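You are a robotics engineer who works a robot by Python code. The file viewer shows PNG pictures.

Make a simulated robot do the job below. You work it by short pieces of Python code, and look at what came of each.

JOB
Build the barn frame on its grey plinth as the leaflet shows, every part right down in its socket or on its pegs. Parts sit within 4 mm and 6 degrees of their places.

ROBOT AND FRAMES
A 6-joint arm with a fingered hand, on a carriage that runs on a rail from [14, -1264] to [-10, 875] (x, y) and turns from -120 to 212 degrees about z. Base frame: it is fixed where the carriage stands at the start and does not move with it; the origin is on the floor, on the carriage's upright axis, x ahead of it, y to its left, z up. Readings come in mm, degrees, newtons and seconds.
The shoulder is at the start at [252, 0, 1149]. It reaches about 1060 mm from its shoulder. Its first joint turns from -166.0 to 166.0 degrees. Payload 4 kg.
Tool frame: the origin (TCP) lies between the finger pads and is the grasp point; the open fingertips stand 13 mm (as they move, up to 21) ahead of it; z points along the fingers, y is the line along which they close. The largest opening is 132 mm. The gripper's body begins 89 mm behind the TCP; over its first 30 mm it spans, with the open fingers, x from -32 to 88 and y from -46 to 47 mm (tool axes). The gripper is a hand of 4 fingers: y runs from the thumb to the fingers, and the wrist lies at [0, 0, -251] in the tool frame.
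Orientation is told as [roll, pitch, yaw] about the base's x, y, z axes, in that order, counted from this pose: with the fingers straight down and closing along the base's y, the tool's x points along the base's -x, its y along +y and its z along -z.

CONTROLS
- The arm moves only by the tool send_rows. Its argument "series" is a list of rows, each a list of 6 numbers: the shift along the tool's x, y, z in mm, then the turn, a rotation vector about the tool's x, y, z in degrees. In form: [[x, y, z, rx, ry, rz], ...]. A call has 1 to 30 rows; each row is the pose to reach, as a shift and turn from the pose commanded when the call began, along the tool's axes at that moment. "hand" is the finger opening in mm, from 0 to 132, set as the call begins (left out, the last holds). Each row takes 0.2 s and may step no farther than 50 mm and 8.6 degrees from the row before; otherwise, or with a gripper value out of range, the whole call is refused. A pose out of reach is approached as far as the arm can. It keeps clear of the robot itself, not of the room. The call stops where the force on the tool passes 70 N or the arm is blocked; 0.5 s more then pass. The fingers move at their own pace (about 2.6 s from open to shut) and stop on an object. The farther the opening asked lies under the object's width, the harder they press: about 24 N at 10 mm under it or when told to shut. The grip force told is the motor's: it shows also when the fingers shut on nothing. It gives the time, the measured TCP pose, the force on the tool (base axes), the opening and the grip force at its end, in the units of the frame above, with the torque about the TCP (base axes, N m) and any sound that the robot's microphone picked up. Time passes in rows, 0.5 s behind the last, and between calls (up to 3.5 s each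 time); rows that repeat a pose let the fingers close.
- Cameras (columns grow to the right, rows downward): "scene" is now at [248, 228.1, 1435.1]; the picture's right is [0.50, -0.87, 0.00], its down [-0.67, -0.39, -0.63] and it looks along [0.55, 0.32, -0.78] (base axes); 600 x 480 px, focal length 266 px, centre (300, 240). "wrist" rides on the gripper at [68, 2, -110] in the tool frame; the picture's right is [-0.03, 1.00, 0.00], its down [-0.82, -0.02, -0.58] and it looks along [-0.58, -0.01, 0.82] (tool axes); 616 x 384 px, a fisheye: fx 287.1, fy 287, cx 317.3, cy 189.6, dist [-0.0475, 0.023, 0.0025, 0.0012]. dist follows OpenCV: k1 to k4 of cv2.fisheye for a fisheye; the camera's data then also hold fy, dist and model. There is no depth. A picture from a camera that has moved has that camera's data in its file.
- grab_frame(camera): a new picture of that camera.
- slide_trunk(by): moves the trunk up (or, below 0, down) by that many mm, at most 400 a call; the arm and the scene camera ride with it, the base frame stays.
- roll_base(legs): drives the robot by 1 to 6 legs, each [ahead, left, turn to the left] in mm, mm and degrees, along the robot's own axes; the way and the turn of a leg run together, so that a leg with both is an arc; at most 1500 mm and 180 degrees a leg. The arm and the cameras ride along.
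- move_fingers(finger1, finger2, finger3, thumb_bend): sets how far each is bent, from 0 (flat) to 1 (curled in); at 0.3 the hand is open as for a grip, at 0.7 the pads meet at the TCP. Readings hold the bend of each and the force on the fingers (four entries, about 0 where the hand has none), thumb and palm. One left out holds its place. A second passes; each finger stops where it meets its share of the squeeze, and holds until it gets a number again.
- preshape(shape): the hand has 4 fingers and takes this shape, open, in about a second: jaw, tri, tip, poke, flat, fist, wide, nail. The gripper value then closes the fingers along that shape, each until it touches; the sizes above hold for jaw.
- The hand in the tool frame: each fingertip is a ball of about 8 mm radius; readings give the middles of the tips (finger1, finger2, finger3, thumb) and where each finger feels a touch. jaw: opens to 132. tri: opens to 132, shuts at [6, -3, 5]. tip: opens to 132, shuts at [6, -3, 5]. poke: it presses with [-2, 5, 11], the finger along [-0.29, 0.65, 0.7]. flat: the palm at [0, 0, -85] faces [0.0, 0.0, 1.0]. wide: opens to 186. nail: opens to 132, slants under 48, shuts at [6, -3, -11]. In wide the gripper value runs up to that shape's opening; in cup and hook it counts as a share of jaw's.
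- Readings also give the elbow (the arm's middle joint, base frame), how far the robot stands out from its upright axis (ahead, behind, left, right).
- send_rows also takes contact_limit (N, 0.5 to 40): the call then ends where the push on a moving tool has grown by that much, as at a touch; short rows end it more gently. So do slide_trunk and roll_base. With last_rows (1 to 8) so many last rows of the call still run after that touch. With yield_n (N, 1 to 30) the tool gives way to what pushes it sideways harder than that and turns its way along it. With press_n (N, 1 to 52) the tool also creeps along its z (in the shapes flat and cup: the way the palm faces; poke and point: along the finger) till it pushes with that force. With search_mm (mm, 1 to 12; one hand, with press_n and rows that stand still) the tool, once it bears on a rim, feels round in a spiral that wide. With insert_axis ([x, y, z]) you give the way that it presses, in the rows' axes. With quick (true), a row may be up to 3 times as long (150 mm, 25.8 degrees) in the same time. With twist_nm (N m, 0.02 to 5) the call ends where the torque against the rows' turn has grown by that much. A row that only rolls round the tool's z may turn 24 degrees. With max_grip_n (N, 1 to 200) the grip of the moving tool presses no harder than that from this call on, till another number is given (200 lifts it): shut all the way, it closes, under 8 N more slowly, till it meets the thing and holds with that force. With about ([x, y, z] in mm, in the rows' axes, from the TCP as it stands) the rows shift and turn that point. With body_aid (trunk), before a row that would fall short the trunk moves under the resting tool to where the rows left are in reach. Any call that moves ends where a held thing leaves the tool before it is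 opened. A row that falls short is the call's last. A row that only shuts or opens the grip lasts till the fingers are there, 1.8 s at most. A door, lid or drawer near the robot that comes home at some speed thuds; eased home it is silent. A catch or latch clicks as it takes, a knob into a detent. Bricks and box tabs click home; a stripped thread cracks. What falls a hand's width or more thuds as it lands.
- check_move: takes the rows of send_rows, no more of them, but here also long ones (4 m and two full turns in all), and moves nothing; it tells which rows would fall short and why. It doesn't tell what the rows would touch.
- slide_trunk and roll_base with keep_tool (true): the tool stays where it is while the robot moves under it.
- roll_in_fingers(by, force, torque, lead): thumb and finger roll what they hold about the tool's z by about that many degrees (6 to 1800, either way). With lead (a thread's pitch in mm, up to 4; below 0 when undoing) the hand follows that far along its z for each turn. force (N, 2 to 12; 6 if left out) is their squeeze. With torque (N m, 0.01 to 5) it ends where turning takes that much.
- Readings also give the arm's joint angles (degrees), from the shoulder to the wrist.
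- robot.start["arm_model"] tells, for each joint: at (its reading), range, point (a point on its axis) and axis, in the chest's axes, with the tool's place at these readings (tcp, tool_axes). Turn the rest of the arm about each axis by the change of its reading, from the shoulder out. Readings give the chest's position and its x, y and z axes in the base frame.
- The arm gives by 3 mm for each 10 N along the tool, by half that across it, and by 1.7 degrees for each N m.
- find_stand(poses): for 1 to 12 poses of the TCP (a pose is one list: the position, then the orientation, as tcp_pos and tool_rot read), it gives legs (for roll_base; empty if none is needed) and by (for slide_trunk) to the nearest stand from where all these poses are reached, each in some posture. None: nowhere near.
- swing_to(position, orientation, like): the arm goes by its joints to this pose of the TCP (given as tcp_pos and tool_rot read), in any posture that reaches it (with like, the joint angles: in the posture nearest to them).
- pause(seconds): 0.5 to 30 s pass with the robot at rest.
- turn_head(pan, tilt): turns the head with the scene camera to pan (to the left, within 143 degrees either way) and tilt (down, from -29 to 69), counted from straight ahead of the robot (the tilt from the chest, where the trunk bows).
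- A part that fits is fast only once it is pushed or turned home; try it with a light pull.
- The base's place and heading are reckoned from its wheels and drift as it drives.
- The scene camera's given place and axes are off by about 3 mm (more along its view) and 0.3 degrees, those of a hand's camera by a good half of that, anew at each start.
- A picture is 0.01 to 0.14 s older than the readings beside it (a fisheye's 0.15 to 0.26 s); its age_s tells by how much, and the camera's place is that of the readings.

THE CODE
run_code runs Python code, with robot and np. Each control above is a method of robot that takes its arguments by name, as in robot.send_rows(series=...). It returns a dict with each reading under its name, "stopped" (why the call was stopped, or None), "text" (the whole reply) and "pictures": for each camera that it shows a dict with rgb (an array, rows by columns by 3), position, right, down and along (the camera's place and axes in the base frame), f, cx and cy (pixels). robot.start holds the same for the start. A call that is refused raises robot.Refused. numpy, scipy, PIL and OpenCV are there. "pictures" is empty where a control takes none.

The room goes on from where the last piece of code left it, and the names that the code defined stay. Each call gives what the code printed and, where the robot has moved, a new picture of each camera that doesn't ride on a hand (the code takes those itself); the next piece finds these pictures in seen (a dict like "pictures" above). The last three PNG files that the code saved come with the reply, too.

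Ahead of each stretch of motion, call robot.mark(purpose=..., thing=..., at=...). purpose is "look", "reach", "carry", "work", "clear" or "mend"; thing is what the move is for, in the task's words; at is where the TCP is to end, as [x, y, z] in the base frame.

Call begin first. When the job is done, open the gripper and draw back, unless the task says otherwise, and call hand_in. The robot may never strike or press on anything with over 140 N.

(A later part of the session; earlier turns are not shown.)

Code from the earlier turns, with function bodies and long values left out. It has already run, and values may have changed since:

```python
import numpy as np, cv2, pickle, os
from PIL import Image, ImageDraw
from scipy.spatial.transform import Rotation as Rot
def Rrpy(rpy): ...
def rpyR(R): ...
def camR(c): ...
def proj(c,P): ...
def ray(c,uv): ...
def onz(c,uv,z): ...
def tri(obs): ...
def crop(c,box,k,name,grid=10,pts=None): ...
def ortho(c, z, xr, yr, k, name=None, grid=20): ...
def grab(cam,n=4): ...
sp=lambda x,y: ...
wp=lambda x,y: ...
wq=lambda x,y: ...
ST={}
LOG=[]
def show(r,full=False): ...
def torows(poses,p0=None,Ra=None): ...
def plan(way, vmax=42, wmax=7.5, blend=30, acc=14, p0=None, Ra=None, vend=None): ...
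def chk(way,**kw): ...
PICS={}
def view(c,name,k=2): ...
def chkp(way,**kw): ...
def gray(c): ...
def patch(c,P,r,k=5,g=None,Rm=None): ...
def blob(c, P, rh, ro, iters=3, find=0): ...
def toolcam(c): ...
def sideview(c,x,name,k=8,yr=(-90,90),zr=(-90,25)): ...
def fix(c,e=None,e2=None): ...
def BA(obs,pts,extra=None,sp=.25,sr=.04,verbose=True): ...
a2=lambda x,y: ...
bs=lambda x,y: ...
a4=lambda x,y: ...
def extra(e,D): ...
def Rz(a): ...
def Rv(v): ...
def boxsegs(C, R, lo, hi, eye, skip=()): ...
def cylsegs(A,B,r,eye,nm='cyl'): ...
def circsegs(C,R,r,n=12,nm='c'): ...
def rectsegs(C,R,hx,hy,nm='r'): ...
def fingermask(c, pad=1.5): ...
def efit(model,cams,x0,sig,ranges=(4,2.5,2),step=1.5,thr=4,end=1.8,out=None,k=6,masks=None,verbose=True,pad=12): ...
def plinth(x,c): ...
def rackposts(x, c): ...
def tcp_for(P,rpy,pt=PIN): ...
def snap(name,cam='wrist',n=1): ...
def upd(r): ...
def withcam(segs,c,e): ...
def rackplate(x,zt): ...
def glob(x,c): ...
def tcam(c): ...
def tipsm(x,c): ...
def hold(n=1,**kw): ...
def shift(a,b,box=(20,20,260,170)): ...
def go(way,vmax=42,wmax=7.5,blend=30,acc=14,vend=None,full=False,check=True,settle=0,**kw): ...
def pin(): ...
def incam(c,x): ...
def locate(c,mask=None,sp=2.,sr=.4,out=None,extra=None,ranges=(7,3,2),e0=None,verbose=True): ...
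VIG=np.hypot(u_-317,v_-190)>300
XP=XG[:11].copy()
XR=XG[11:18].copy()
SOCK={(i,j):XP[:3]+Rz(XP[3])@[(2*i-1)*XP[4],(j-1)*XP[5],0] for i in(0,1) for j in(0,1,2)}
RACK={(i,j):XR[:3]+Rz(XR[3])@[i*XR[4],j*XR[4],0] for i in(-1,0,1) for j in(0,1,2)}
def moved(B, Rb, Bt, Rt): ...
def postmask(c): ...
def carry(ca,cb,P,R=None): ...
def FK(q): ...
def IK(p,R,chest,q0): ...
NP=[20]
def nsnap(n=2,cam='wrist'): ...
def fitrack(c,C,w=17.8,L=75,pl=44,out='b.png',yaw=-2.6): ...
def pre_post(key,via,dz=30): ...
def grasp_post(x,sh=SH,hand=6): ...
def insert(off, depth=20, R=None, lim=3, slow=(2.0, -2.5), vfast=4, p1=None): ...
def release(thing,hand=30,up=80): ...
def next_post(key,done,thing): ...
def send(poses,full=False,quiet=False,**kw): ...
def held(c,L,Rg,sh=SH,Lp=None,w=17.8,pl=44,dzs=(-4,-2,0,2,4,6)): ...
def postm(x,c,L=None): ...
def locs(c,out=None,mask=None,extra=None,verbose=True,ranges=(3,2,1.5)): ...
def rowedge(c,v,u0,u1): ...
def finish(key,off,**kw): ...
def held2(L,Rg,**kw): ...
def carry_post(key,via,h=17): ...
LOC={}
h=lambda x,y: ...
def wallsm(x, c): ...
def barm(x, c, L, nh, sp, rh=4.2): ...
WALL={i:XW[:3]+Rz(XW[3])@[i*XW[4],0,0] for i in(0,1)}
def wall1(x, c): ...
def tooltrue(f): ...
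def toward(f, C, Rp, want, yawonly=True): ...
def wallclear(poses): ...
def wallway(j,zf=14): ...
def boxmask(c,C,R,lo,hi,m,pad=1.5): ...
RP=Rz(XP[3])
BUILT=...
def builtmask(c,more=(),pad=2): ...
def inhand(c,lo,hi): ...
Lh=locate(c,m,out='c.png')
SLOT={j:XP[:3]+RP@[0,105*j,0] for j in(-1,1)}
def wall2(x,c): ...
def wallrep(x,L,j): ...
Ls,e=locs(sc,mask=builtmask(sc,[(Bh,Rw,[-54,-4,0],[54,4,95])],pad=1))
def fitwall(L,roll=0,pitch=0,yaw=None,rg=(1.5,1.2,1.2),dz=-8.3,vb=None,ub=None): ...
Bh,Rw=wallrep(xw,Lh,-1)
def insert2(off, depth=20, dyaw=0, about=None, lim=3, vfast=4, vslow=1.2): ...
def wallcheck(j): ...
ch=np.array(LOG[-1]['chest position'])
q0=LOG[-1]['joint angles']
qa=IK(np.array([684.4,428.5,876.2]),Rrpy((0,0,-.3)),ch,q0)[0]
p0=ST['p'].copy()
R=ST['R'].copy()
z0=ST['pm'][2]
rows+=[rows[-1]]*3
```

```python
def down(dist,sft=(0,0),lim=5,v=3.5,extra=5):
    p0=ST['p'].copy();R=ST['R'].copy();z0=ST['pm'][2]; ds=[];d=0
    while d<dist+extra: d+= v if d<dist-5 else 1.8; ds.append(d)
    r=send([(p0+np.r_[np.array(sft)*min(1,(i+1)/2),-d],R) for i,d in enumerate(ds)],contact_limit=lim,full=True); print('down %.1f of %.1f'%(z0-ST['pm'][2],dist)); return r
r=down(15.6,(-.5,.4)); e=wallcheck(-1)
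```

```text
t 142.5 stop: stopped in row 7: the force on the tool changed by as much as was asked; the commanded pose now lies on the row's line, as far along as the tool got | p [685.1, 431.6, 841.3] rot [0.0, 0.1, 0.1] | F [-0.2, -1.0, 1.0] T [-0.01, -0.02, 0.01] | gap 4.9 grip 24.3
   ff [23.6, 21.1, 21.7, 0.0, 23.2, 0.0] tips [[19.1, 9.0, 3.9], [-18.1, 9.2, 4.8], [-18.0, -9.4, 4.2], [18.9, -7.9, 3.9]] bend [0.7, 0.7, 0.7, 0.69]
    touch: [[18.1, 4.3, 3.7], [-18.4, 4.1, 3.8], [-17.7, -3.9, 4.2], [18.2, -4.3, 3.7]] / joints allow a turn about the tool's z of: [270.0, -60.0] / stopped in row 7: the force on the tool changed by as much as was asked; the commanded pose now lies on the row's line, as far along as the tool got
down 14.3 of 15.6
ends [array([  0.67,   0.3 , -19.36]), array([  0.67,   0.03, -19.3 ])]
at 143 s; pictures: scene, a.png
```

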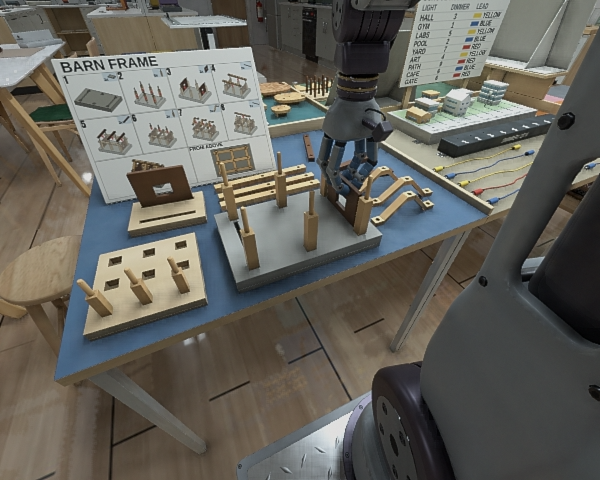

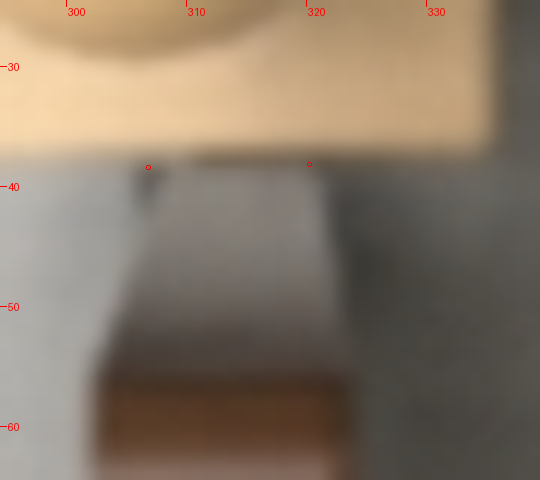

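```python
BUILT.append((SLOT[-1],RP,[-54,-4,3],[54,4,75]))
release('first wall',hand=24)
OW=(0,0,-95.6); G=WALL[1]-[0,0,7]-[2.8,-1,0]
robot.mark(purpose='reach',thing='second wall',at=G.tolist())
r=go([(ST['p']+[0,0,40],None),(ST['p']+[0,0,90],None),(G+[0,0,88],OW),(G+[0,0,33],OW)],vmax=40,acc=12,vend=8,blend=28,settle=2)
c=nsnap(); view(c,'a.png'); f=fix(c); f['vs']=()
xw=efit(lambda x,c:[s for s in wall2(x,c) if s[2]!='bot'],[f],[*(G+[0,0,7]),0,0,OW[2],7.9,107.7,95,2.3],[3,3,1.5,.3,.3,2,.2,.2,.01,.1],ranges=(5,3,2),out='b.png',thr=3,end=2)
p,R=toward(f,xw[:3],Rz(xw[5]),[0,0,-7]); print(p-ST['p'],rpyR(R))
```

```text
t 148.4 stop: None | p [883.8, 759.7, 869.2] rot [-0.1, 0.1, -95.3] | F [-0.3, 0.3, -0.5] T [-0.03, 0.03, 0.03] | gap 23.9 grip 0.0
    mean force: [0.05, -0.02, 0.02] / joints allow a turn about the tool's z of: [140.0, -200.0]
    arrival error [-1.63  0.61 -0.91] [0.11 0.09 0.3 ]
fit [886.32 758.75 845.46   0.04   0.02 -95.25   8.07 107.7   95.     2.44] +- [0.02 0.16 0.43 0.29 0.29 0.03 0.04 0.2  0.01 0.08] n 241 med 0.24 inl 0.83
[  3.43  -1.67 -30.59] [ -0.04  -0.04 -95.51]
at 148 s; pictures: scene, a.png, b.png
```

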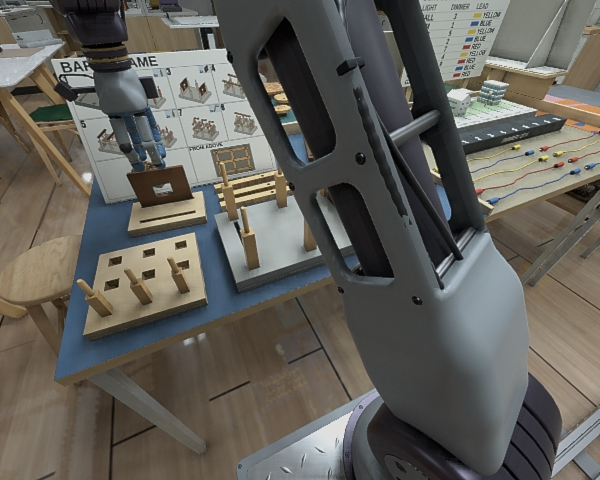

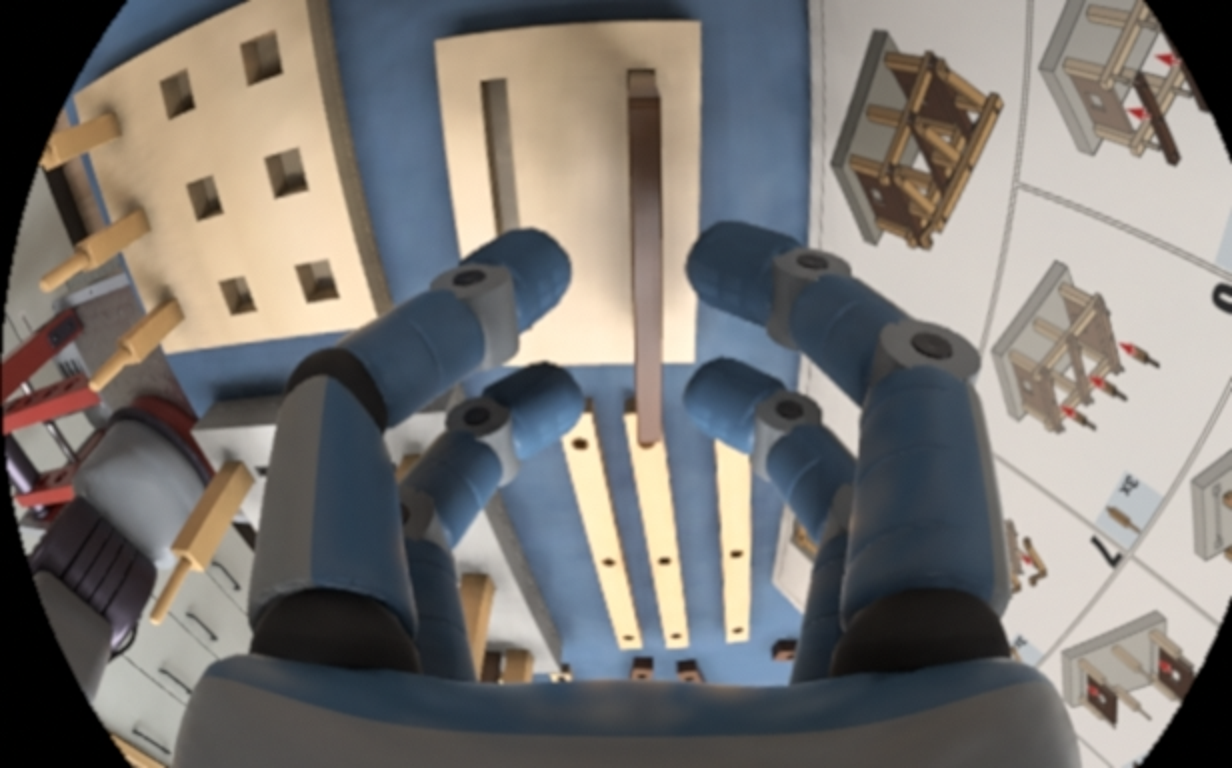

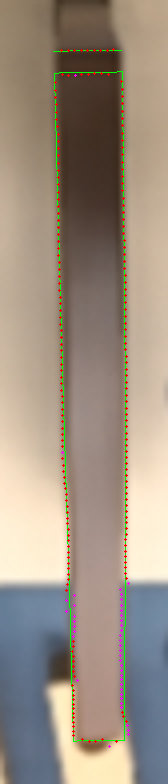

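```python
r=go([(p+[0,0,18]-[0,0,.7],R),(p-[0,0,.7],R)],vmax=8,acc=5,blend=5,contact_limit=5)
assert not r['stopped']
r=hold(1,hand=0,full=True)
BIAS=np.array([1.,.3,.5])
way=wallway(1,zf=11); way[-1]=(way[-1][0],(0,0,.3)); way[-2]=(way[-2][0],(0,0,.3))
ps=plan(way,vmax=32,acc=7,vend=6,blend=20); print(len(ps),wallclear(ps))
zg=ST['pm'][2]
robot.mark(purpose='carry',thing='second wall',at=(np.array(way[-1][0])-[0,0,31]).tolist())
r=go(way,vmax=32,acc=7,vend=6,blend=20,settle=2,full=True)
c=nsnap(); view(c,'a.png')
Lh=locate(c,builtmask(c,[inhand(c,[-54,-4.5,-8],[54,4.5,88])]))
xw=fitwall(Lh,0,0.05,None,rg=(4,2,1.5)); Bh,Rw=wallrep(xw,Lh,1); print('expected top',844.1+ST['pm'][2]-zg+1)
crop(c,(295,25,340,65),18,'c.png',pts=np.r_[proj(Lh,[SLOT[1]+RP@[-54.25,s*4.1,0] for s in(-1,1)]),proj(Lh,[Bh+Rw@[-53.8,s*3.95,0] for s in(-1,1)])])
```

```text
t 150.2 stop: None | p [887.1, 757.9, 837.9] rot [-0.1, 0.1, -95.2] | F [0.0, 0.0, -0.1] T [-0.02, -0.02, -0.01] | gap 23.9 grip 0.0
    joints allow a turn about the tool's z of: [140.0, -190.0]
t 151.5 stop: None | p [887.0, 757.9, 837.9] rot [-0.1, 0.1, -95.2] | F [-0.5, 0.7, 0.0] T [0.02, 0.03, 0.04] | gap 1.1 grip 24.7
   ff [12.7, 13.0, 11.7, 0.1, 14.1, 0.0] tips [[18.2, 9.9, 4.9], [-18.7, 8.4, 4.6], [-17.4, -8.9, 4.5], [17.9, -8.3, 4.9]] bend [0.69, 0.69, 0.7, 0.7]
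    mean force: [-0.1, -0.06, 0.0] / touch: [[19.5, 4.5, 4.3], [-18.3, 4.1, 5.1], [-19.0, -3.5, 5.8], [17.7, -2.0, 5.5]] / joints allow a turn about the tool's z of: [140.0, -190.0]
21 [ 6.85 18.33]
t 156.2 stop: None | p [686.3, 641.1, 875.5] rot [0.0, 0.0, 0.1] | F [-0.4, -1.0, 0.3] T [0.0, 0.02, 0.02] | gap 1.4 grip 24.8
   ff [22.5, 22.1, 21.3, 0.0, 23.3, 0.0] tips [[18.2, 9.9, 4.9], [-18.7, 8.4, 4.6], [-17.0, -7.5, 5.3], [18.6, -7.0, 5.6]] bend [0.69, 0.7, 0.7, 0.7]
    mean force: [-0.28, -0.35, -0.83] / touch: [[18.8, 5.2, 4.9], [-18.4, 3.9, 5.1], [-18.8, -4.3, 4.9], [17.9, -2.4, 4.9]] / joints allow a turn about the tool's z of: [240.0, -90.0]
    arrival error [0.02 1.01 0.55] [-0.  -0.  -0.2]
fit [ 1.65 -1.01  0.78 -0.18 -0.13 -0.16] +- [0.48 0.47 0.28 0.09 0.09 0.06] n 217 med 0.05 inl 0.99
   camera correction (base axes) [-0.33  1.66 -1.22] [-0.21 -0.18  0.06]
fit [685.64 641.44 883.82  -0.75   0.04  -1.53   7.78 107.79  95.     2.35] +- [0.13 0.01 0.22 0.07 0.02 0.02 0.03 0.19 0.05 0.05] n 456 med 0.32 inl 0.79
foot-slot [-1.73 -0.21 13.58] ends [-55.53   0.78  13.61] [52.06 -1.21 13.54] in tool [ 0.39  0.18 -9.53]
bottom edge px [309.8   35.56 321.57  35.57]
expected top 882.6999999999999
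at 156 s; pictures: scene, a.png, b.png, c.png
```

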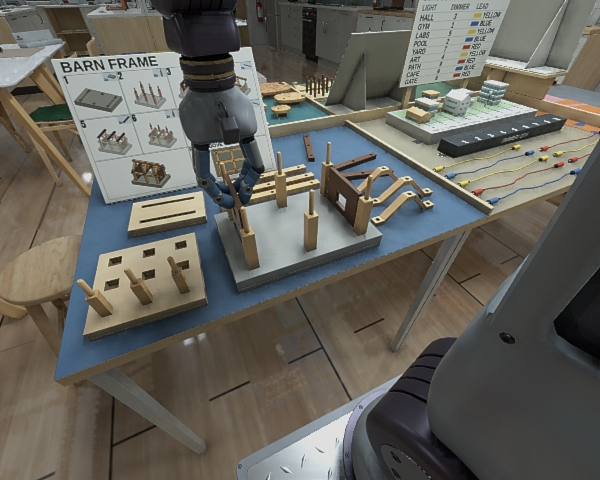

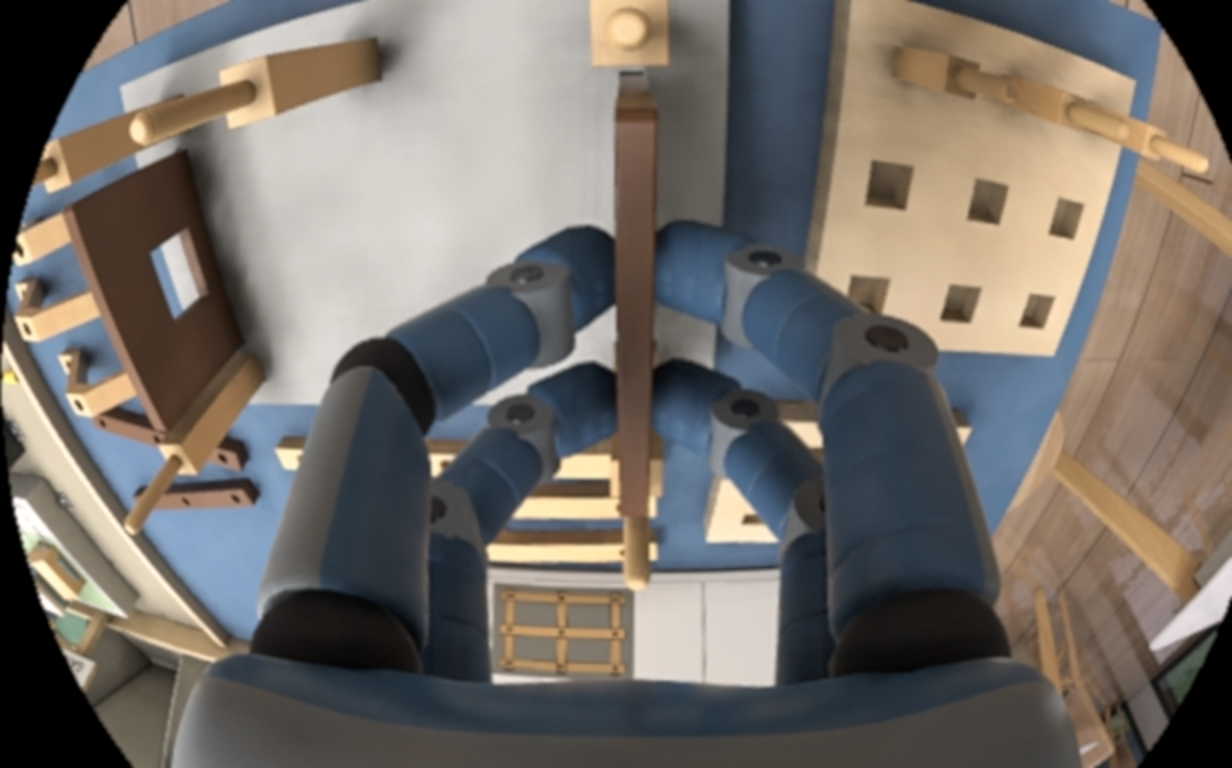

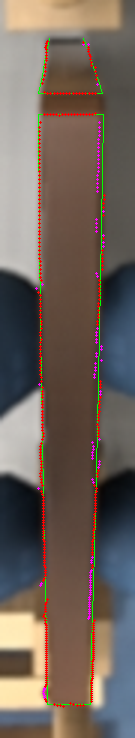

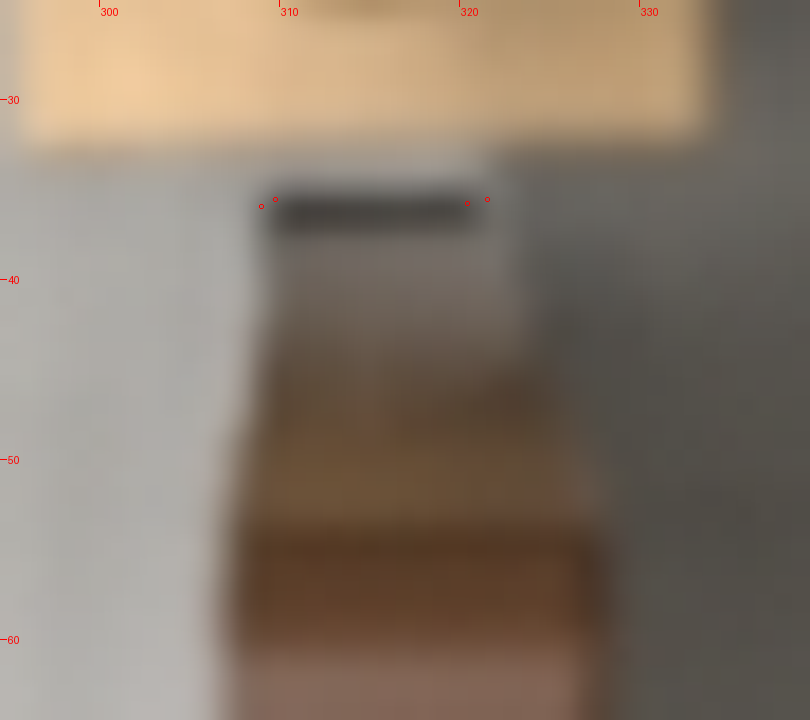

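```python
def rackm(x,c):
    C=np.array(x[:3]);R=Rz(x[3]);o=[]
    for i in(0,1):
        for j in(-1,0,1): o+=rectsegs(C+R@[i*x[4],j*x[4],0],R,x[5]/2,x[5]/2,'k%d%d'%(i,j))
    return o+rectsegs(C,R,x[6]/2,x[6]/2,'ko')
def kingboxes(): return [(np.r_[RACK[-1,j][:2],761],Rz(XR[3]),[-7,-7,0],[7,7,78]) for j in KLEFT]
KLEFT=[0,1,2]
cs=[LOC['w35'],locate(PICS['w37'],postmask(PICS['w37']),verbose=False),locate(PICS['w40'],builtmask(PICS['w40'],[inhand(PICS['w40'],[-54,-4.5,-8],[54,4.5,88])]),verbose=False)]
ms=[builtmask(PICS[n],kingboxes())|VIG for n in('w35','w37','w40')]
XK=efit(rackm,cs,[*RACK[0,1][:2],762,XR[3],55,19,165],[2,2,3,1,1,2,3],masks=ms,ranges=(4,3,2),out='a.png')
EX=lambda cc: rackm(XK,cc)
m=builtmask(c,[inhand(c,[-54,-4.5,-8],[54,4.5,88])]+kingboxes()); m[32:36,309:322]=False
Lh=locate(c,m,extra=EX,out='c.png'); print(proj(Lh,[SLOT[1]+RP@[-54.25,s*4.1,0] for s in(-1,1)]).ravel())
a=crop(c,(298,50,338,110),14,'b.png');b=crop(c,(298,205,338,265),14,'b.png');im=Image.new('RGB',(1120,840));im.paste(a,(0,0));im.paste(b,(560,0));im.save('b.png')
```

```text
fit [680.37 806.79 763.09  -2.63  55.32  20.27 166.41] +- [0.07 0.08 0.09 0.02 0.05 0.06 0.09] n 905 med 0.16 inl 0.99
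fit [ 0.33  0.4   0.01 -0.07  0.09  0.07] +- [0.07 0.19 0.07 0.05 0.01 0.01] n 694 med 0.09 inl 1.00
   camera correction (base axes) [0.34 0.32 0.23] [ 0.11 -0.07 -0.  ]
[309.32  35.52 320.68  35.32]
at 156 s; pictures: a.png, c.png, b.png
```

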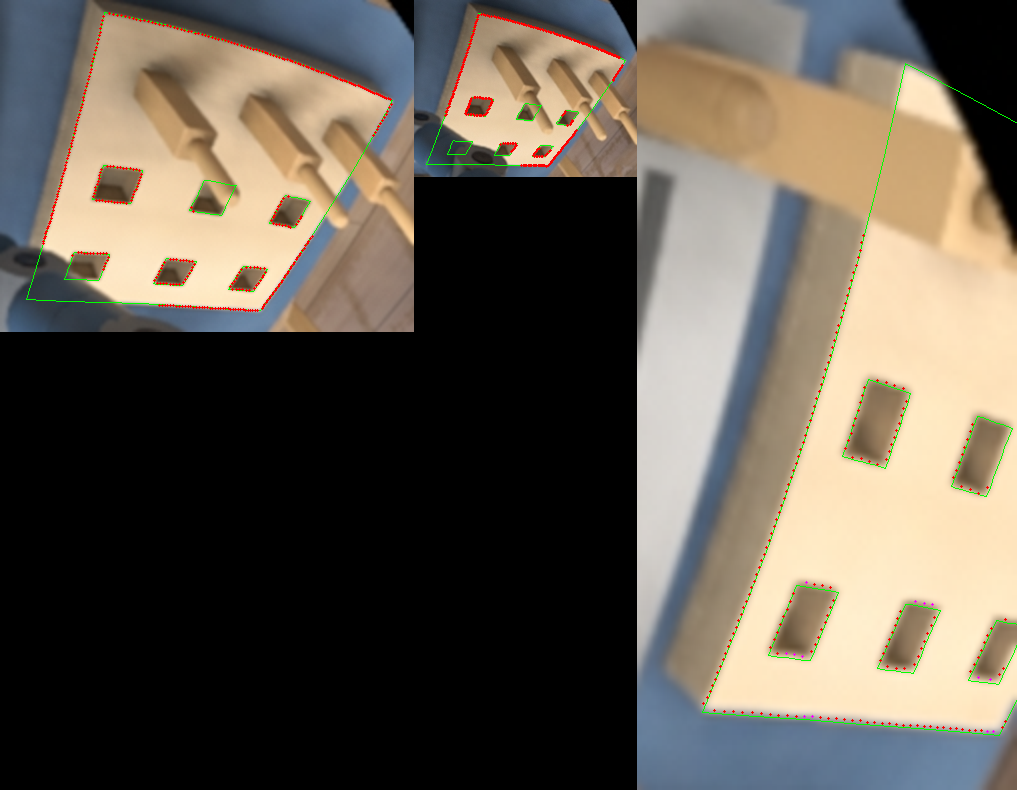

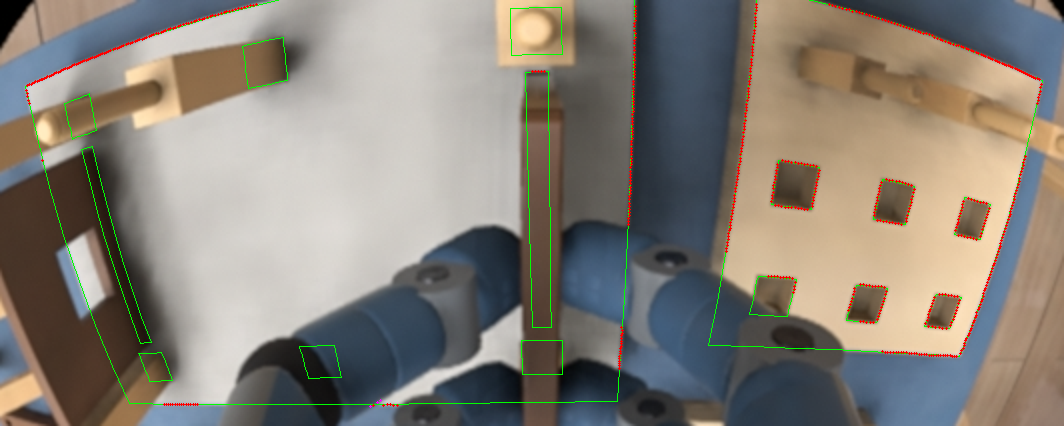

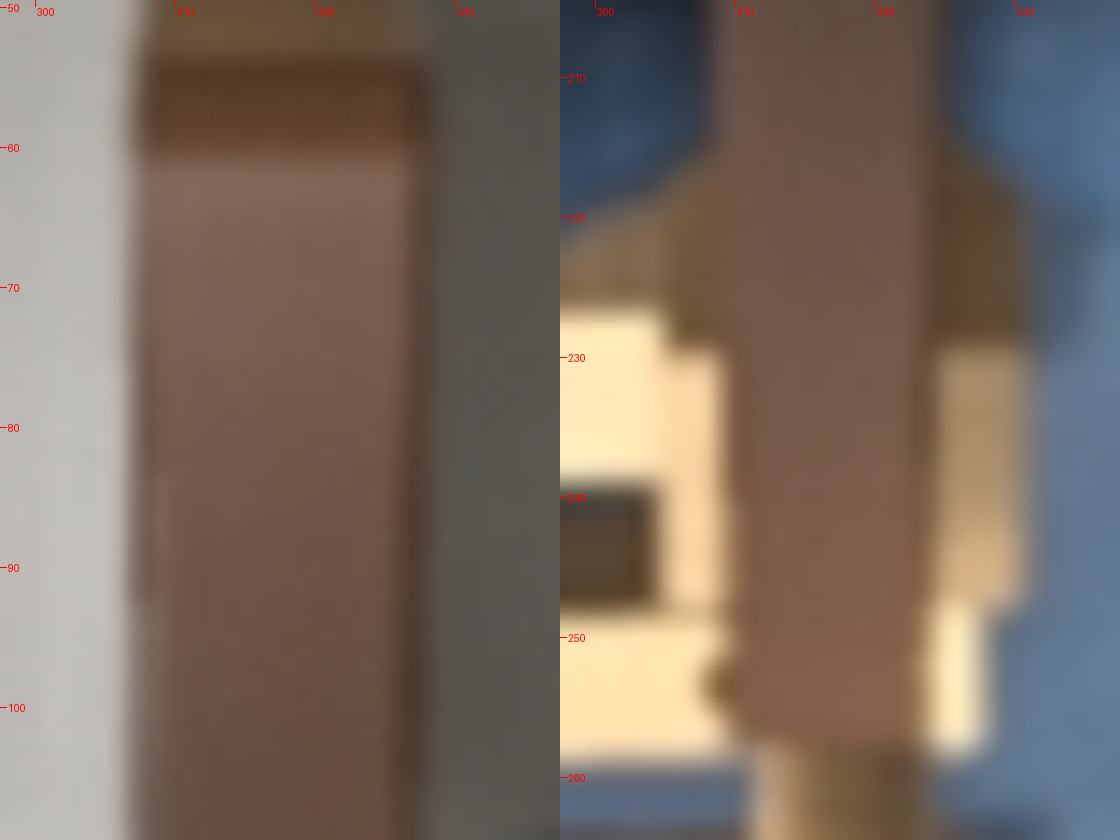

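```python
zt=884.0
A=onz(Lh,[[307.0,62],[328.4,62],[309.2,238],[324.3,238]],zt-.5); print(A, A[1,1]-A[0,1],A[3,1]-A[2,1])
n_=(A[0]+A[1])/2;f_=(A[2]+A[3])/2; yaw=np.degrees(np.arctan2(*(f_-n_)[[1,0]])); print('yaw',yaw)
Bn=onz(Lh,[[309.9,37.3],[321.8,37.3]],zt-95); print(Bn,RP.T@(Bn.mean(0)-SLOT[1]))
xw=fitwall(Lh,-.5,-.6,yaw,rg=(1.2,1.2)); Bh,Rw=wallrep(xw,Lh,1)
g=gray(c); print(g[38:43,305:328].round(0))
```

```text
[[635.26 638.3  883.5 ]
 [635.45 646.14 883.5 ]
 [723.61 635.74 883.5 ]
 [723.82 643.63 883.5 ]] 7.840653652348806 7.886532647397416
yaw -1.6402902098425183
[[633.29 637.44 789.  ]
 [633.5  645.48 789.  ]] [-53.89   0.63  13.75]
fit [686.19 640.51 884.5   -0.14  -0.6   -1.5    7.63 107.71  95.     2.44] +- [0.13 0.01 0.22 0.08 0.02 0.02 0.03 0.19 0.05 0.05] n 452 med 0.32 inl 0.80
foot-slot [-0.09 -0.13 14.26] ends [-53.88   0.83  13.69] [53.69 -1.1  14.83] in tool [ 0.3   0.08 -8.92]
bottom edge px [310.32  37.3  321.99  37.3 ]
[[167. 168. 168. 157. 127. 102.  96.  97. 100. 100. 101. 102. 104. 104. 105. 106. 109. 111. 104.  95.  92.  92.  93.]
 [168. 169. 170. 160. 132. 110. 103. 103. 105. 106. 107. 108. 109. 109. 110. 111. 112. 112. 101.  92.  88.  88.  88.]
 [169. 169. 170. 163. 136. 111. 102. 101. 103. 104. 105. 106. 107. 107. 107. 108. 109. 109. 100.  90.  86.  84.  85.]
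 [168. 170. 171. 163. 137. 110. 100. 100.  99. 101. 102. 103. 102. 104. 104. 104. 106. 105. 100.  91.  84.  82.  83.]
 [168. 169. 171. 160. 133. 105.  95.  95.  97.  99. 100. 100.  99. 100.  99. 100. 101. 101.  97.  87.  80.  77.  79.]]
at 156 s; pictures: b.png
```

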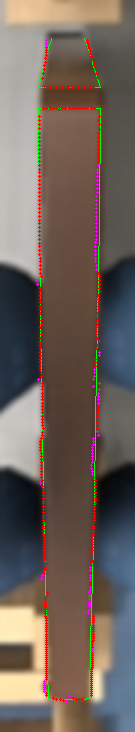

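```python
Bh=Bh+[0,-.12,0]; Rw=Rz(-.07)@Rw
p,R=moved(Bh,Rz(-1.57),SLOT[1]+[0,0,.4],RP); off=Bh-SLOT[1]-[0,0,.4]
d=insert(off,R=R,p1=p,lim=3,slow=(2.,-2.5)); e=wallcheck(1)
```

```text
t 158.1 stop: stopped in row 6: the force on the tool changed by as much as was asked; the commanded pose now lies on the row's line, as far along as the tool got | p [687.0, 640.4, 861.8] rot [0.0, 0.1, 1.3] | F [0.2, -0.9, 0.1] T [0.0, 0.1, -0.02] | gap 1.6 grip 24.1
   ff [23.1, 22.3, 21.4, 0.0, 24.0, 0.1] tips [[18.2, 9.9, 4.9], [-18.7, 8.4, 4.6], [-17.0, -7.5, 5.3], [18.6, -7.0, 5.6]] bend [0.69, 0.7, 0.7, 0.7]
    touch: [[18.3, 4.4, 4.4], [-17.4, 4.0, 4.3], [-18.8, -4.5, 5.0], [17.1, -3.1, 5.1]] / joints allow a turn about the tool's z of: [240.0, -90.0] / stopped in row 6: the force on the tool changed by as much as was asked; the commanded pose now lies on the row's line, as far along as the tool got
depth reached -0.2 of 20.0
ends [array([ 0.12, -0.47, -0.58]), array([ 0.11, -0.28,  0.84])]
at 158 s; pictures: scene, a.png
```

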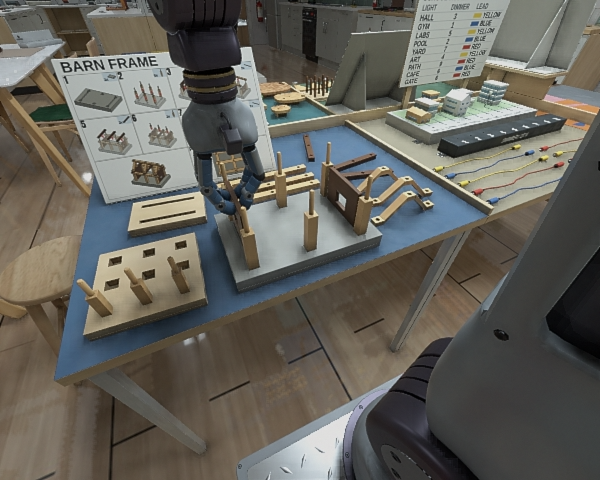

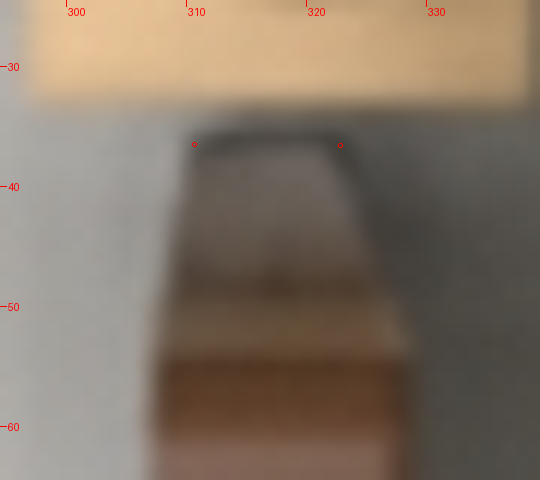

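```python
def wallcheck(j):
    c=nsnap(1); L=locate(c,builtmask(c,[inhand(c,[-54,-4.5,-8],[54,4.5,88])]+kingboxes()),extra=EX,verbose=False)
    B2,R2=carry(Lh,L,Bh,Rw); e=[RP.T@(B2+R2@[s*53.8,0,0]-SLOT[j])-[s*53.8,0,0] for s in(-1,1)]; print('ends',e)
    crop(c,(295,25,340,65),12,'a.png',pts=proj(L,[SLOT[j]+RP@[-54.25,s*4.1,0] for s in(-1,1)])); return np.array(e)
e=wallcheck(1)
robot.mark(purpose='work',thing='second wall',at=(ST['p']+[0,.7,-20]).tolist())
def sweep(d,n=5,still=3,f=2.5):
    p0=ST['p'].copy();R=ST['R'].copy();z0=ST['pm'][2]
    rows=[(p0+np.r_[d,0]*u,R) for u in np.linspace(1/n,1,n)]; rows+=[rows[-1]]*still
    r=send(rows,press_n=f,full=True); print('sank',z0-ST['pm'][2]); return z0-ST['pm'][2]
sweep([-.25,.9]); e=wallcheck(1)
```

```text
ends [array([ 0.36, -0.61,  0.6 ]), array([ 0.35, -0.51,  1.57])]
t 159.8 stop: None | p [685.8, 640.3, 862.1] rot [0.0, 0.0, 1.3] | F [0.1, 0.7, 3.7] T [-0.03, 0.04, -0.03] | gap 1.6 grip 23.9
   ff [23.2, 22.4, 21.3, 0.0, 24.2, 0.1] tips [[18.2, 9.9, 4.9], [-18.7, 8.4, 4.6], [-17.6, -8.5, 4.7], [18.6, -7.0, 5.6]] bend [0.69, 0.7, 0.7, 0.7]
    mean force: [0.48, 0.31, 2.43] / touch: [[18.9, 5.0, 5.0], [-17.9, 4.5, 4.7], [-19.3, -4.4, 5.2], [17.0, -2.9, 5.4]] / joints allow a turn about the tool's z of: [240.0, -90.0]
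sank -0.3000000000000682
ends [array([-0.37, -0.22,  0.43]), array([-0.37, -0.13,  1.44])]
at 160 s; pictures: scene, a.png
```

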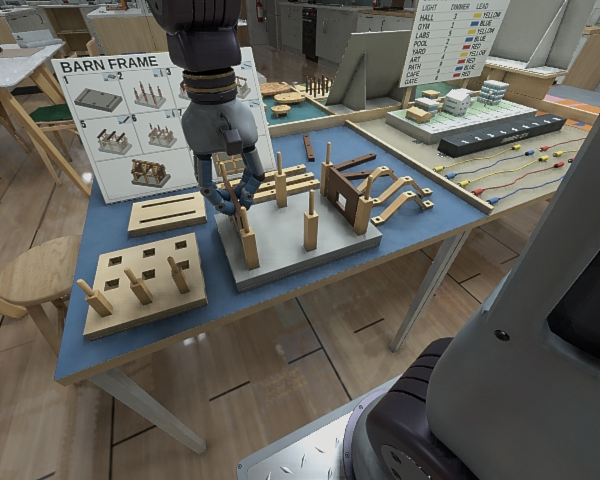

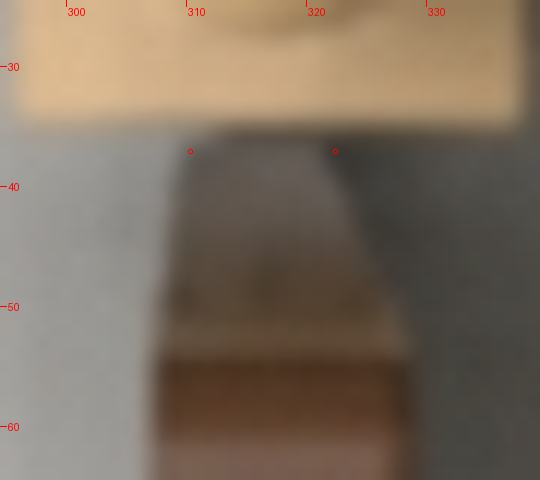

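```python
c=nsnap(3); L=locate(c,builtmask(c,[inhand(c,[-54,-4.5,-8],[54,4.5,88])]+kingboxes()),extra=EX)
pts=proj(L,[SLOT[1]+RP@[-54.25,s*4.1,0] for s in(-1,1)]); print(pts.ravel())
ims=[]
for n in('w47','w48','w50','w%d'%NP[0]):
    cc=dict(PICS[n]); cc['rgb']=(cc['rgb']-40)*2; ims.append(crop(cc,(302,28,332,66),12,'a.png',pts=pts if n=='w%d'%NP[0] else None))
im=Image.new('RGB',(1440,456)); [im.paste(q,(360*i,0)) for i,q in enumerate(ims)]; im.save('a.png'); print(NP,[ (n,PICS[n]['tp']) for n in list(PICS)[-7:]])
```

```text
fit [-0.01  0.07 -0.17 -0.01  0.09  0.03] +- [0.06 0.21 0.07 0.05 0.01 0.01] n 666 med 0.09 inl 0.99
   camera correction (base axes) [-0.04 -0.01  0.18] [ 0.09 -0.01  0.03]
[310.36  37.13 322.45  37.17]
[51] [('w45', array([685.1, 431.6, 841.3])), ('w46', array([883.8, 759.7, 869.2])), ('w47', array([686.3, 641.1, 875.5])), ('w48', array([687. , 640.4, 861.8])), ('w49', array([687. , 640.4, 861.8])), ('w50', array([685.8, 640.3, 862.1])), ('w51', array([685.8, 640.3, 862.1]))]
at 160 s; pictures: a.png
```

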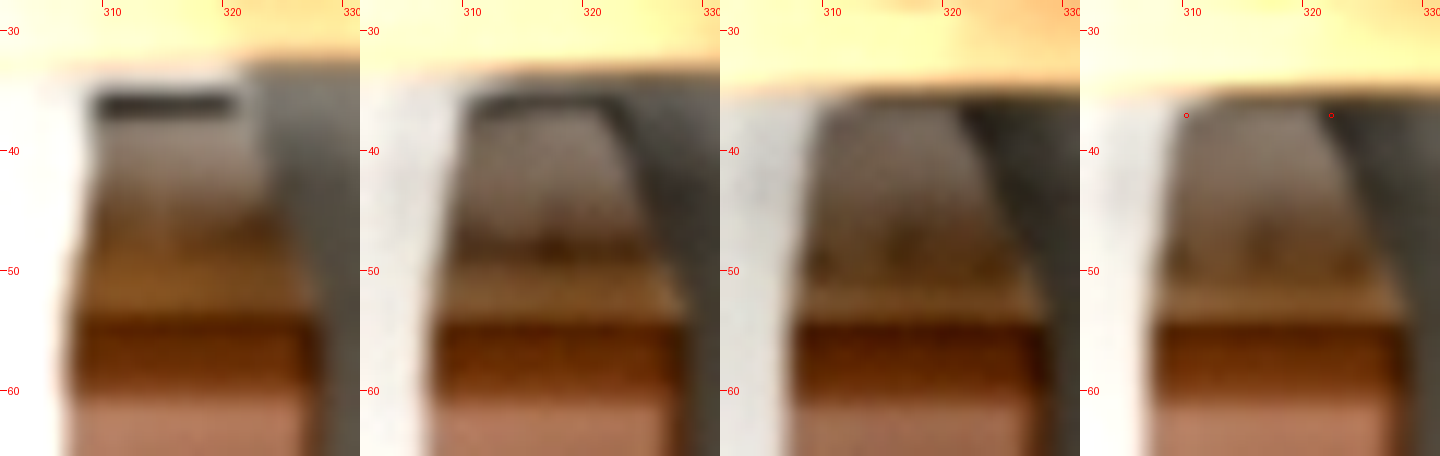

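```python
s=sweep([1.2,1.0],n=6,still=2,f=1.8); e=wallcheck(1)
```

```text
t 161.7 stop: None | p [688.1, 641.8, 860.7] rot [0.0, -0.1, 1.3] | F [-0.5, -0.1, -0.8] T [-0.01, -0.02, 0.01] | gap 1.6 grip 24.3
   ff [23.0, 22.2, 21.7, 0.0, 23.7, 0.0] tips [[18.2, 9.9, 4.9], [-18.7, 8.4, 4.6], [-17.6, -8.5, 4.7], [18.6, -7.0, 5.6]] bend [0.69, 0.7, 0.7, 0.7]
    mean force: [-0.37, -0.22, -0.66] / touch: [[18.8, 4.6, 5.2], [-17.3, 3.2, 5.4], [-19.2, -4.2, 4.5], [17.9, -2.9, 4.9]] / joints allow a turn about the tool's z of: [240.0, -90.0]
sank 1.3999999999999773
ends [array([ 1.32,  1.02, -0.2 ]), array([1.32, 1.08, 0.82])]
at 162 s; pictures: scene, a.png
```

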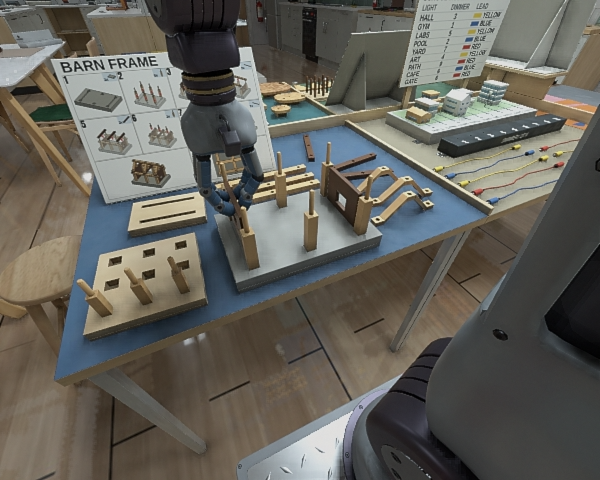

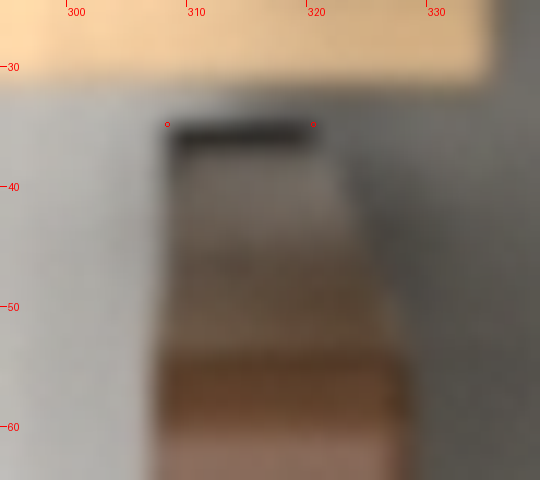

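```python
p0=ST['p'].copy();R=ST['R'].copy();z0=ST['pm'][2]
rows=[(p0+np.r_[np.array([-.9,-.7])*min(1,(i+1)/3),-d],R) for i,d in enumerate((.5,1,1.7,2.7,4,7,10.5,14,16,18,20,22,24))]
r=send(rows,contact_limit=4,full=True); print(z0-ST['pm'][2]); e=wallcheck(1)
```

```text
t 164.6 stop: stopped in row 12: the force on the tool changed by as much as was asked; the commanded pose now lies on the row's line, as far along as the tool got | p [687.4, 641.0, 843.2] rot [0.0, 0.0, 1.3] | F [0.6, 0.1, 0.6] T [0.01, 0.01, 0.02] | gap 1.6 grip 24.2
   ff [23.1, 22.8, 22.2, 0.1, 23.8, 0.0] tips [[18.2, 9.9, 4.9], [-18.7, 8.4, 4.6], [-17.6, -8.5, 4.7], [18.6, -7.0, 5.6]] bend [0.69, 0.7, 0.7, 0.7]
    touch: [[19.1, 4.8, 5.2], [-18.8, 4.5, 4.9], [-19.1, -4.2, 3.9], [17.7, -3.1, 4.4]] / joints allow a turn about the tool's z of: [240.0, -90.0] / stopped in row 12: the force on the tool changed by as much as was asked; the commanded pose now lies on the row's line, as far along as the tool got
17.5
ends [array([  0.73,   0.43, -19.2 ]), array([  0.72,   0.53, -18.23])]
at 165 s; pictures: scene, a.png
```

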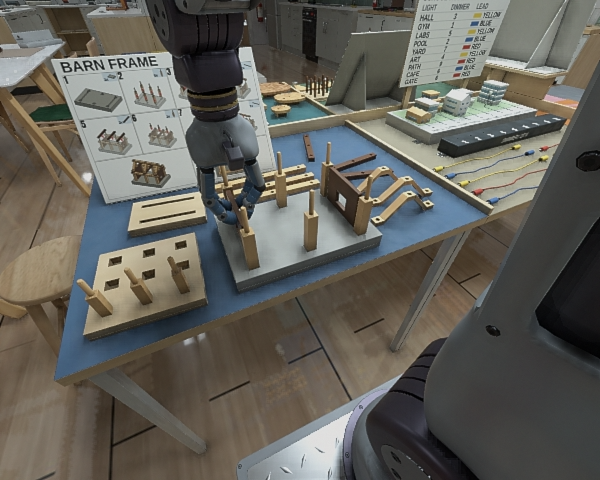

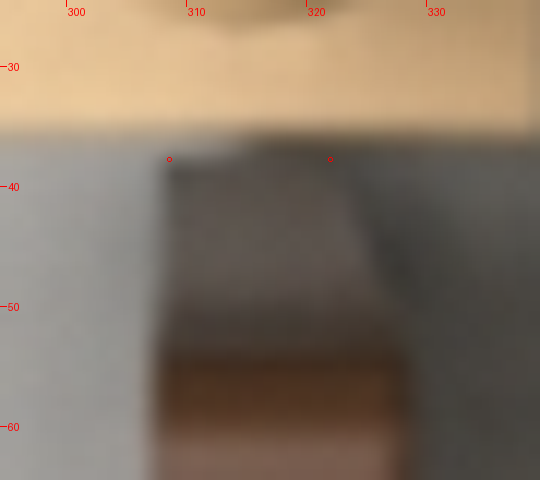

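```python
BUILT.append((SLOT[1],RP,[-54,-4,3],[54,4,75]))
def postlean(x,c,key,zlo=8):
    # x: tip offset x,y ; yaw.  the post pivots about the middle of its socket
    piv=SOCK[key]-[0,0,10]; R=Rv([-np.degrees(x[1]/129),np.degrees(x[0]/129),0])@Rz(x[2]); C=piv+R@[0,0,85]
    cc=dict(position=c['position'],skip=('z-',),tip=True)
    return [(a,b,n) for a,b,n in postm(np.r_[C,Rot.from_matrix(R).as_rotvec(degrees=True),75-zlo,17.8,8.1,44],cc)]
def othersmask(c,key,more=()):
    f=c; m=np.zeros(c['rgb'].shape[:2],np.uint8); dk=np.linalg.norm((SOCK[key]-c['position'])[:2])
    for b in list(BUILT)+list(more):
        if np.linalg.norm(b[0]-SOCK[key])<1: continue
        if np.linalg.norm((b[0]-c['position'])[:2])<dk: boxmask(f,*b,m,1.5)
    return (m>0)|(fingermask(c)|VIG if c.get('model') else False)
for n in('w40','w47'):
    cc=PICS[n]; LOC[n]=locate(cc,builtmask(cc,[inhand(cc,[-54,-4.5,-8],[54,4.5,88])]+kingboxes()),extra=EX,verbose=False)
for n in('w38','w46'): LOC[n]=locate(PICS[n],builtmask(PICS[n],kingboxes()),extra=EX)
for key,ns in {(0,0):['w40'],(0,1):['w40','w47'],(0,2):['w47'],(1,0):['w32','w35','w47'],(1,1):['w32'],(1,2):['w40']}.items():
    for n in ns:
        print(key,n,end=' '); efit(lambda x,c:postlean(x,c,key),[LOC[n]],[0,0,XP[3]],[2,2,1.5],ranges=(6,3,2),thr=3,masks=[fingermask(LOC[n])|VIG])
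h=lambda x,y:(x/2-.5,y/2-.5)
print('leaflet foot',onz(LOC['w46'],[h(808,20),h(806,200),h(797,350),h(773,585)],745))
print(onz(LOC['w11'],[h(698,280),h(1120,297)],745), onz(LOC['w2'],[h(492,507),h(770,508)],745))
print('leaflet corner',tri([(fix(PICS['s9']) if False else Ls,(252,47)),(fix(PICS['s4']),(258,133))]))
```

```text
fit [ 3.95  0.79 -1.46 -0.01  0.02  0.25] +- [0.15 0.23 0.14 0.03 0.04 0.03] n 582 med 0.10 inl 0.99
   camera correction (base axes) [ 3.94 -0.25  1.67] [-0.03 -0.16 -0.19]
fit [ 3.53 -0.22 -1.28 -0.12  0.03  0.26] +- [0.14 0.27 0.19 0.04 0.04 0.03] n 600 med 0.10 inl 1.00
   camera correction (base axes) [3.62 0.51 0.91] [-0.14 -0.16 -0.2 ]
(0, 0) w40 fit [-0.46 -0.63 -0.33] +- [0.07 0.04 0.36] n 71 med 0.26 inl 0.87
(0, 1) w40 fit [ 0.   -0.9  -0.56] +- [0.04 0.1  0.27] n 170 med 0.25 inl 0.86
(0, 1) w47 fit [ 0.1  -0.77  0.45] +- [0.04 0.06 0.21] n 172 med 0.18 inl 0.94
(0, 2) w47 fit [-0.65  0.23 -0.56] +- [0.06 0.03 0.3 ] n 70 med 0.20 inl 1.00
(1, 0) w32 fit [0.26 0.05 1.75] +- [0.09 0.18 0.27] n 209 med 0.21 inl 0.92
(1, 0) w35 fit [-0.08 -0.42  2.92] +- [0.46 0.46 0.66] n 94 med 0.34 inl 0.86
(1, 0) w47 fit [ 0.22 -1.06  2.41] +- [0.14 0.19 0.33] n 168 med 0.34 inl 0.88
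(1, 1) w32 fit [ 0.22 -0.6  -0.05] +- [0.07 0.07 0.22] n 245 med 0.25 inl 0.82
(1, 2) w40 fit [ 0.6  -0.62 -0.33] +- [0.15 0.22 0.31] n 166 med 0.20 inl 0.93
leaflet foot [[966.11 831.03 745.  ]
 [961.95 749.52 745.  ]
 [958.78 670.1  745.  ]
 [955.63 461.04 745.  ]]
[[962.61 471.54 745.  ]
 [968.47 895.02 745.  ]] [[954.63 470.42 745.  ]
 [962.93 717.87 745.  ]]
leaflet corner (array([1105.91,  466.99, 1005.8 ]), [0.8333873287558226, 0.6702023361760763])
at 165 s; pictures: none, as the robot has not moved
```

```python
LEAN={(0,0):(-.45,-.6),(0,1):(.05,-.8),(0,2):(-.6,.25),(1,0):(.2,-.2),(1,1):(.2,-.6),(1,2):(.55,-.6)}
release('second wall',hand=22)
B90=np.array([3.,0,1.])  # located minus reported at yaw -90
OB=(0,0,-90.2); G=np.array([836.,527,757+1.5])-B90
robot.mark(purpose='reach',thing='first long beam',at=G.tolist())
r=go([(ST['p']+[0,0,45],None),(ST['p']+[0,0,92],None),([838,527,932],OB),(G+[2,0,27],OB)],vmax=40,acc=12,vend=8,blend=25,settle=2,full=True)
c=nsnap(); view(c,'a.png')
```

```text
t 170.9 stop: None | p [835.2, 525.6, 784.8] rot [-0.1, 0.0, -90.2] | F [0.3, 0.7, 1.3] T [0.04, 0.03, 0.01] | gap 19.8 grip 0.0
   ff [0.0, 0.1, 0.1, 0.1, 0.0, 0.0] tips [[18.6, 19.1, 5.5], [-18.7, 19.4, 6.3], [-17.8, -18.8, 5.9], [17.6, -18.8, 5.6]] bend [0.63, 0.63, 0.63, 0.64]
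    mean force: [0.02, 0.15, -0.21] / joints allow a turn about the tool's z of: [170.0, -170.0]
    arrival error [ 0.2 -1.4  0.3] [0.  0.1 0. ]
at 171 s; pictures: scene, a.png
```

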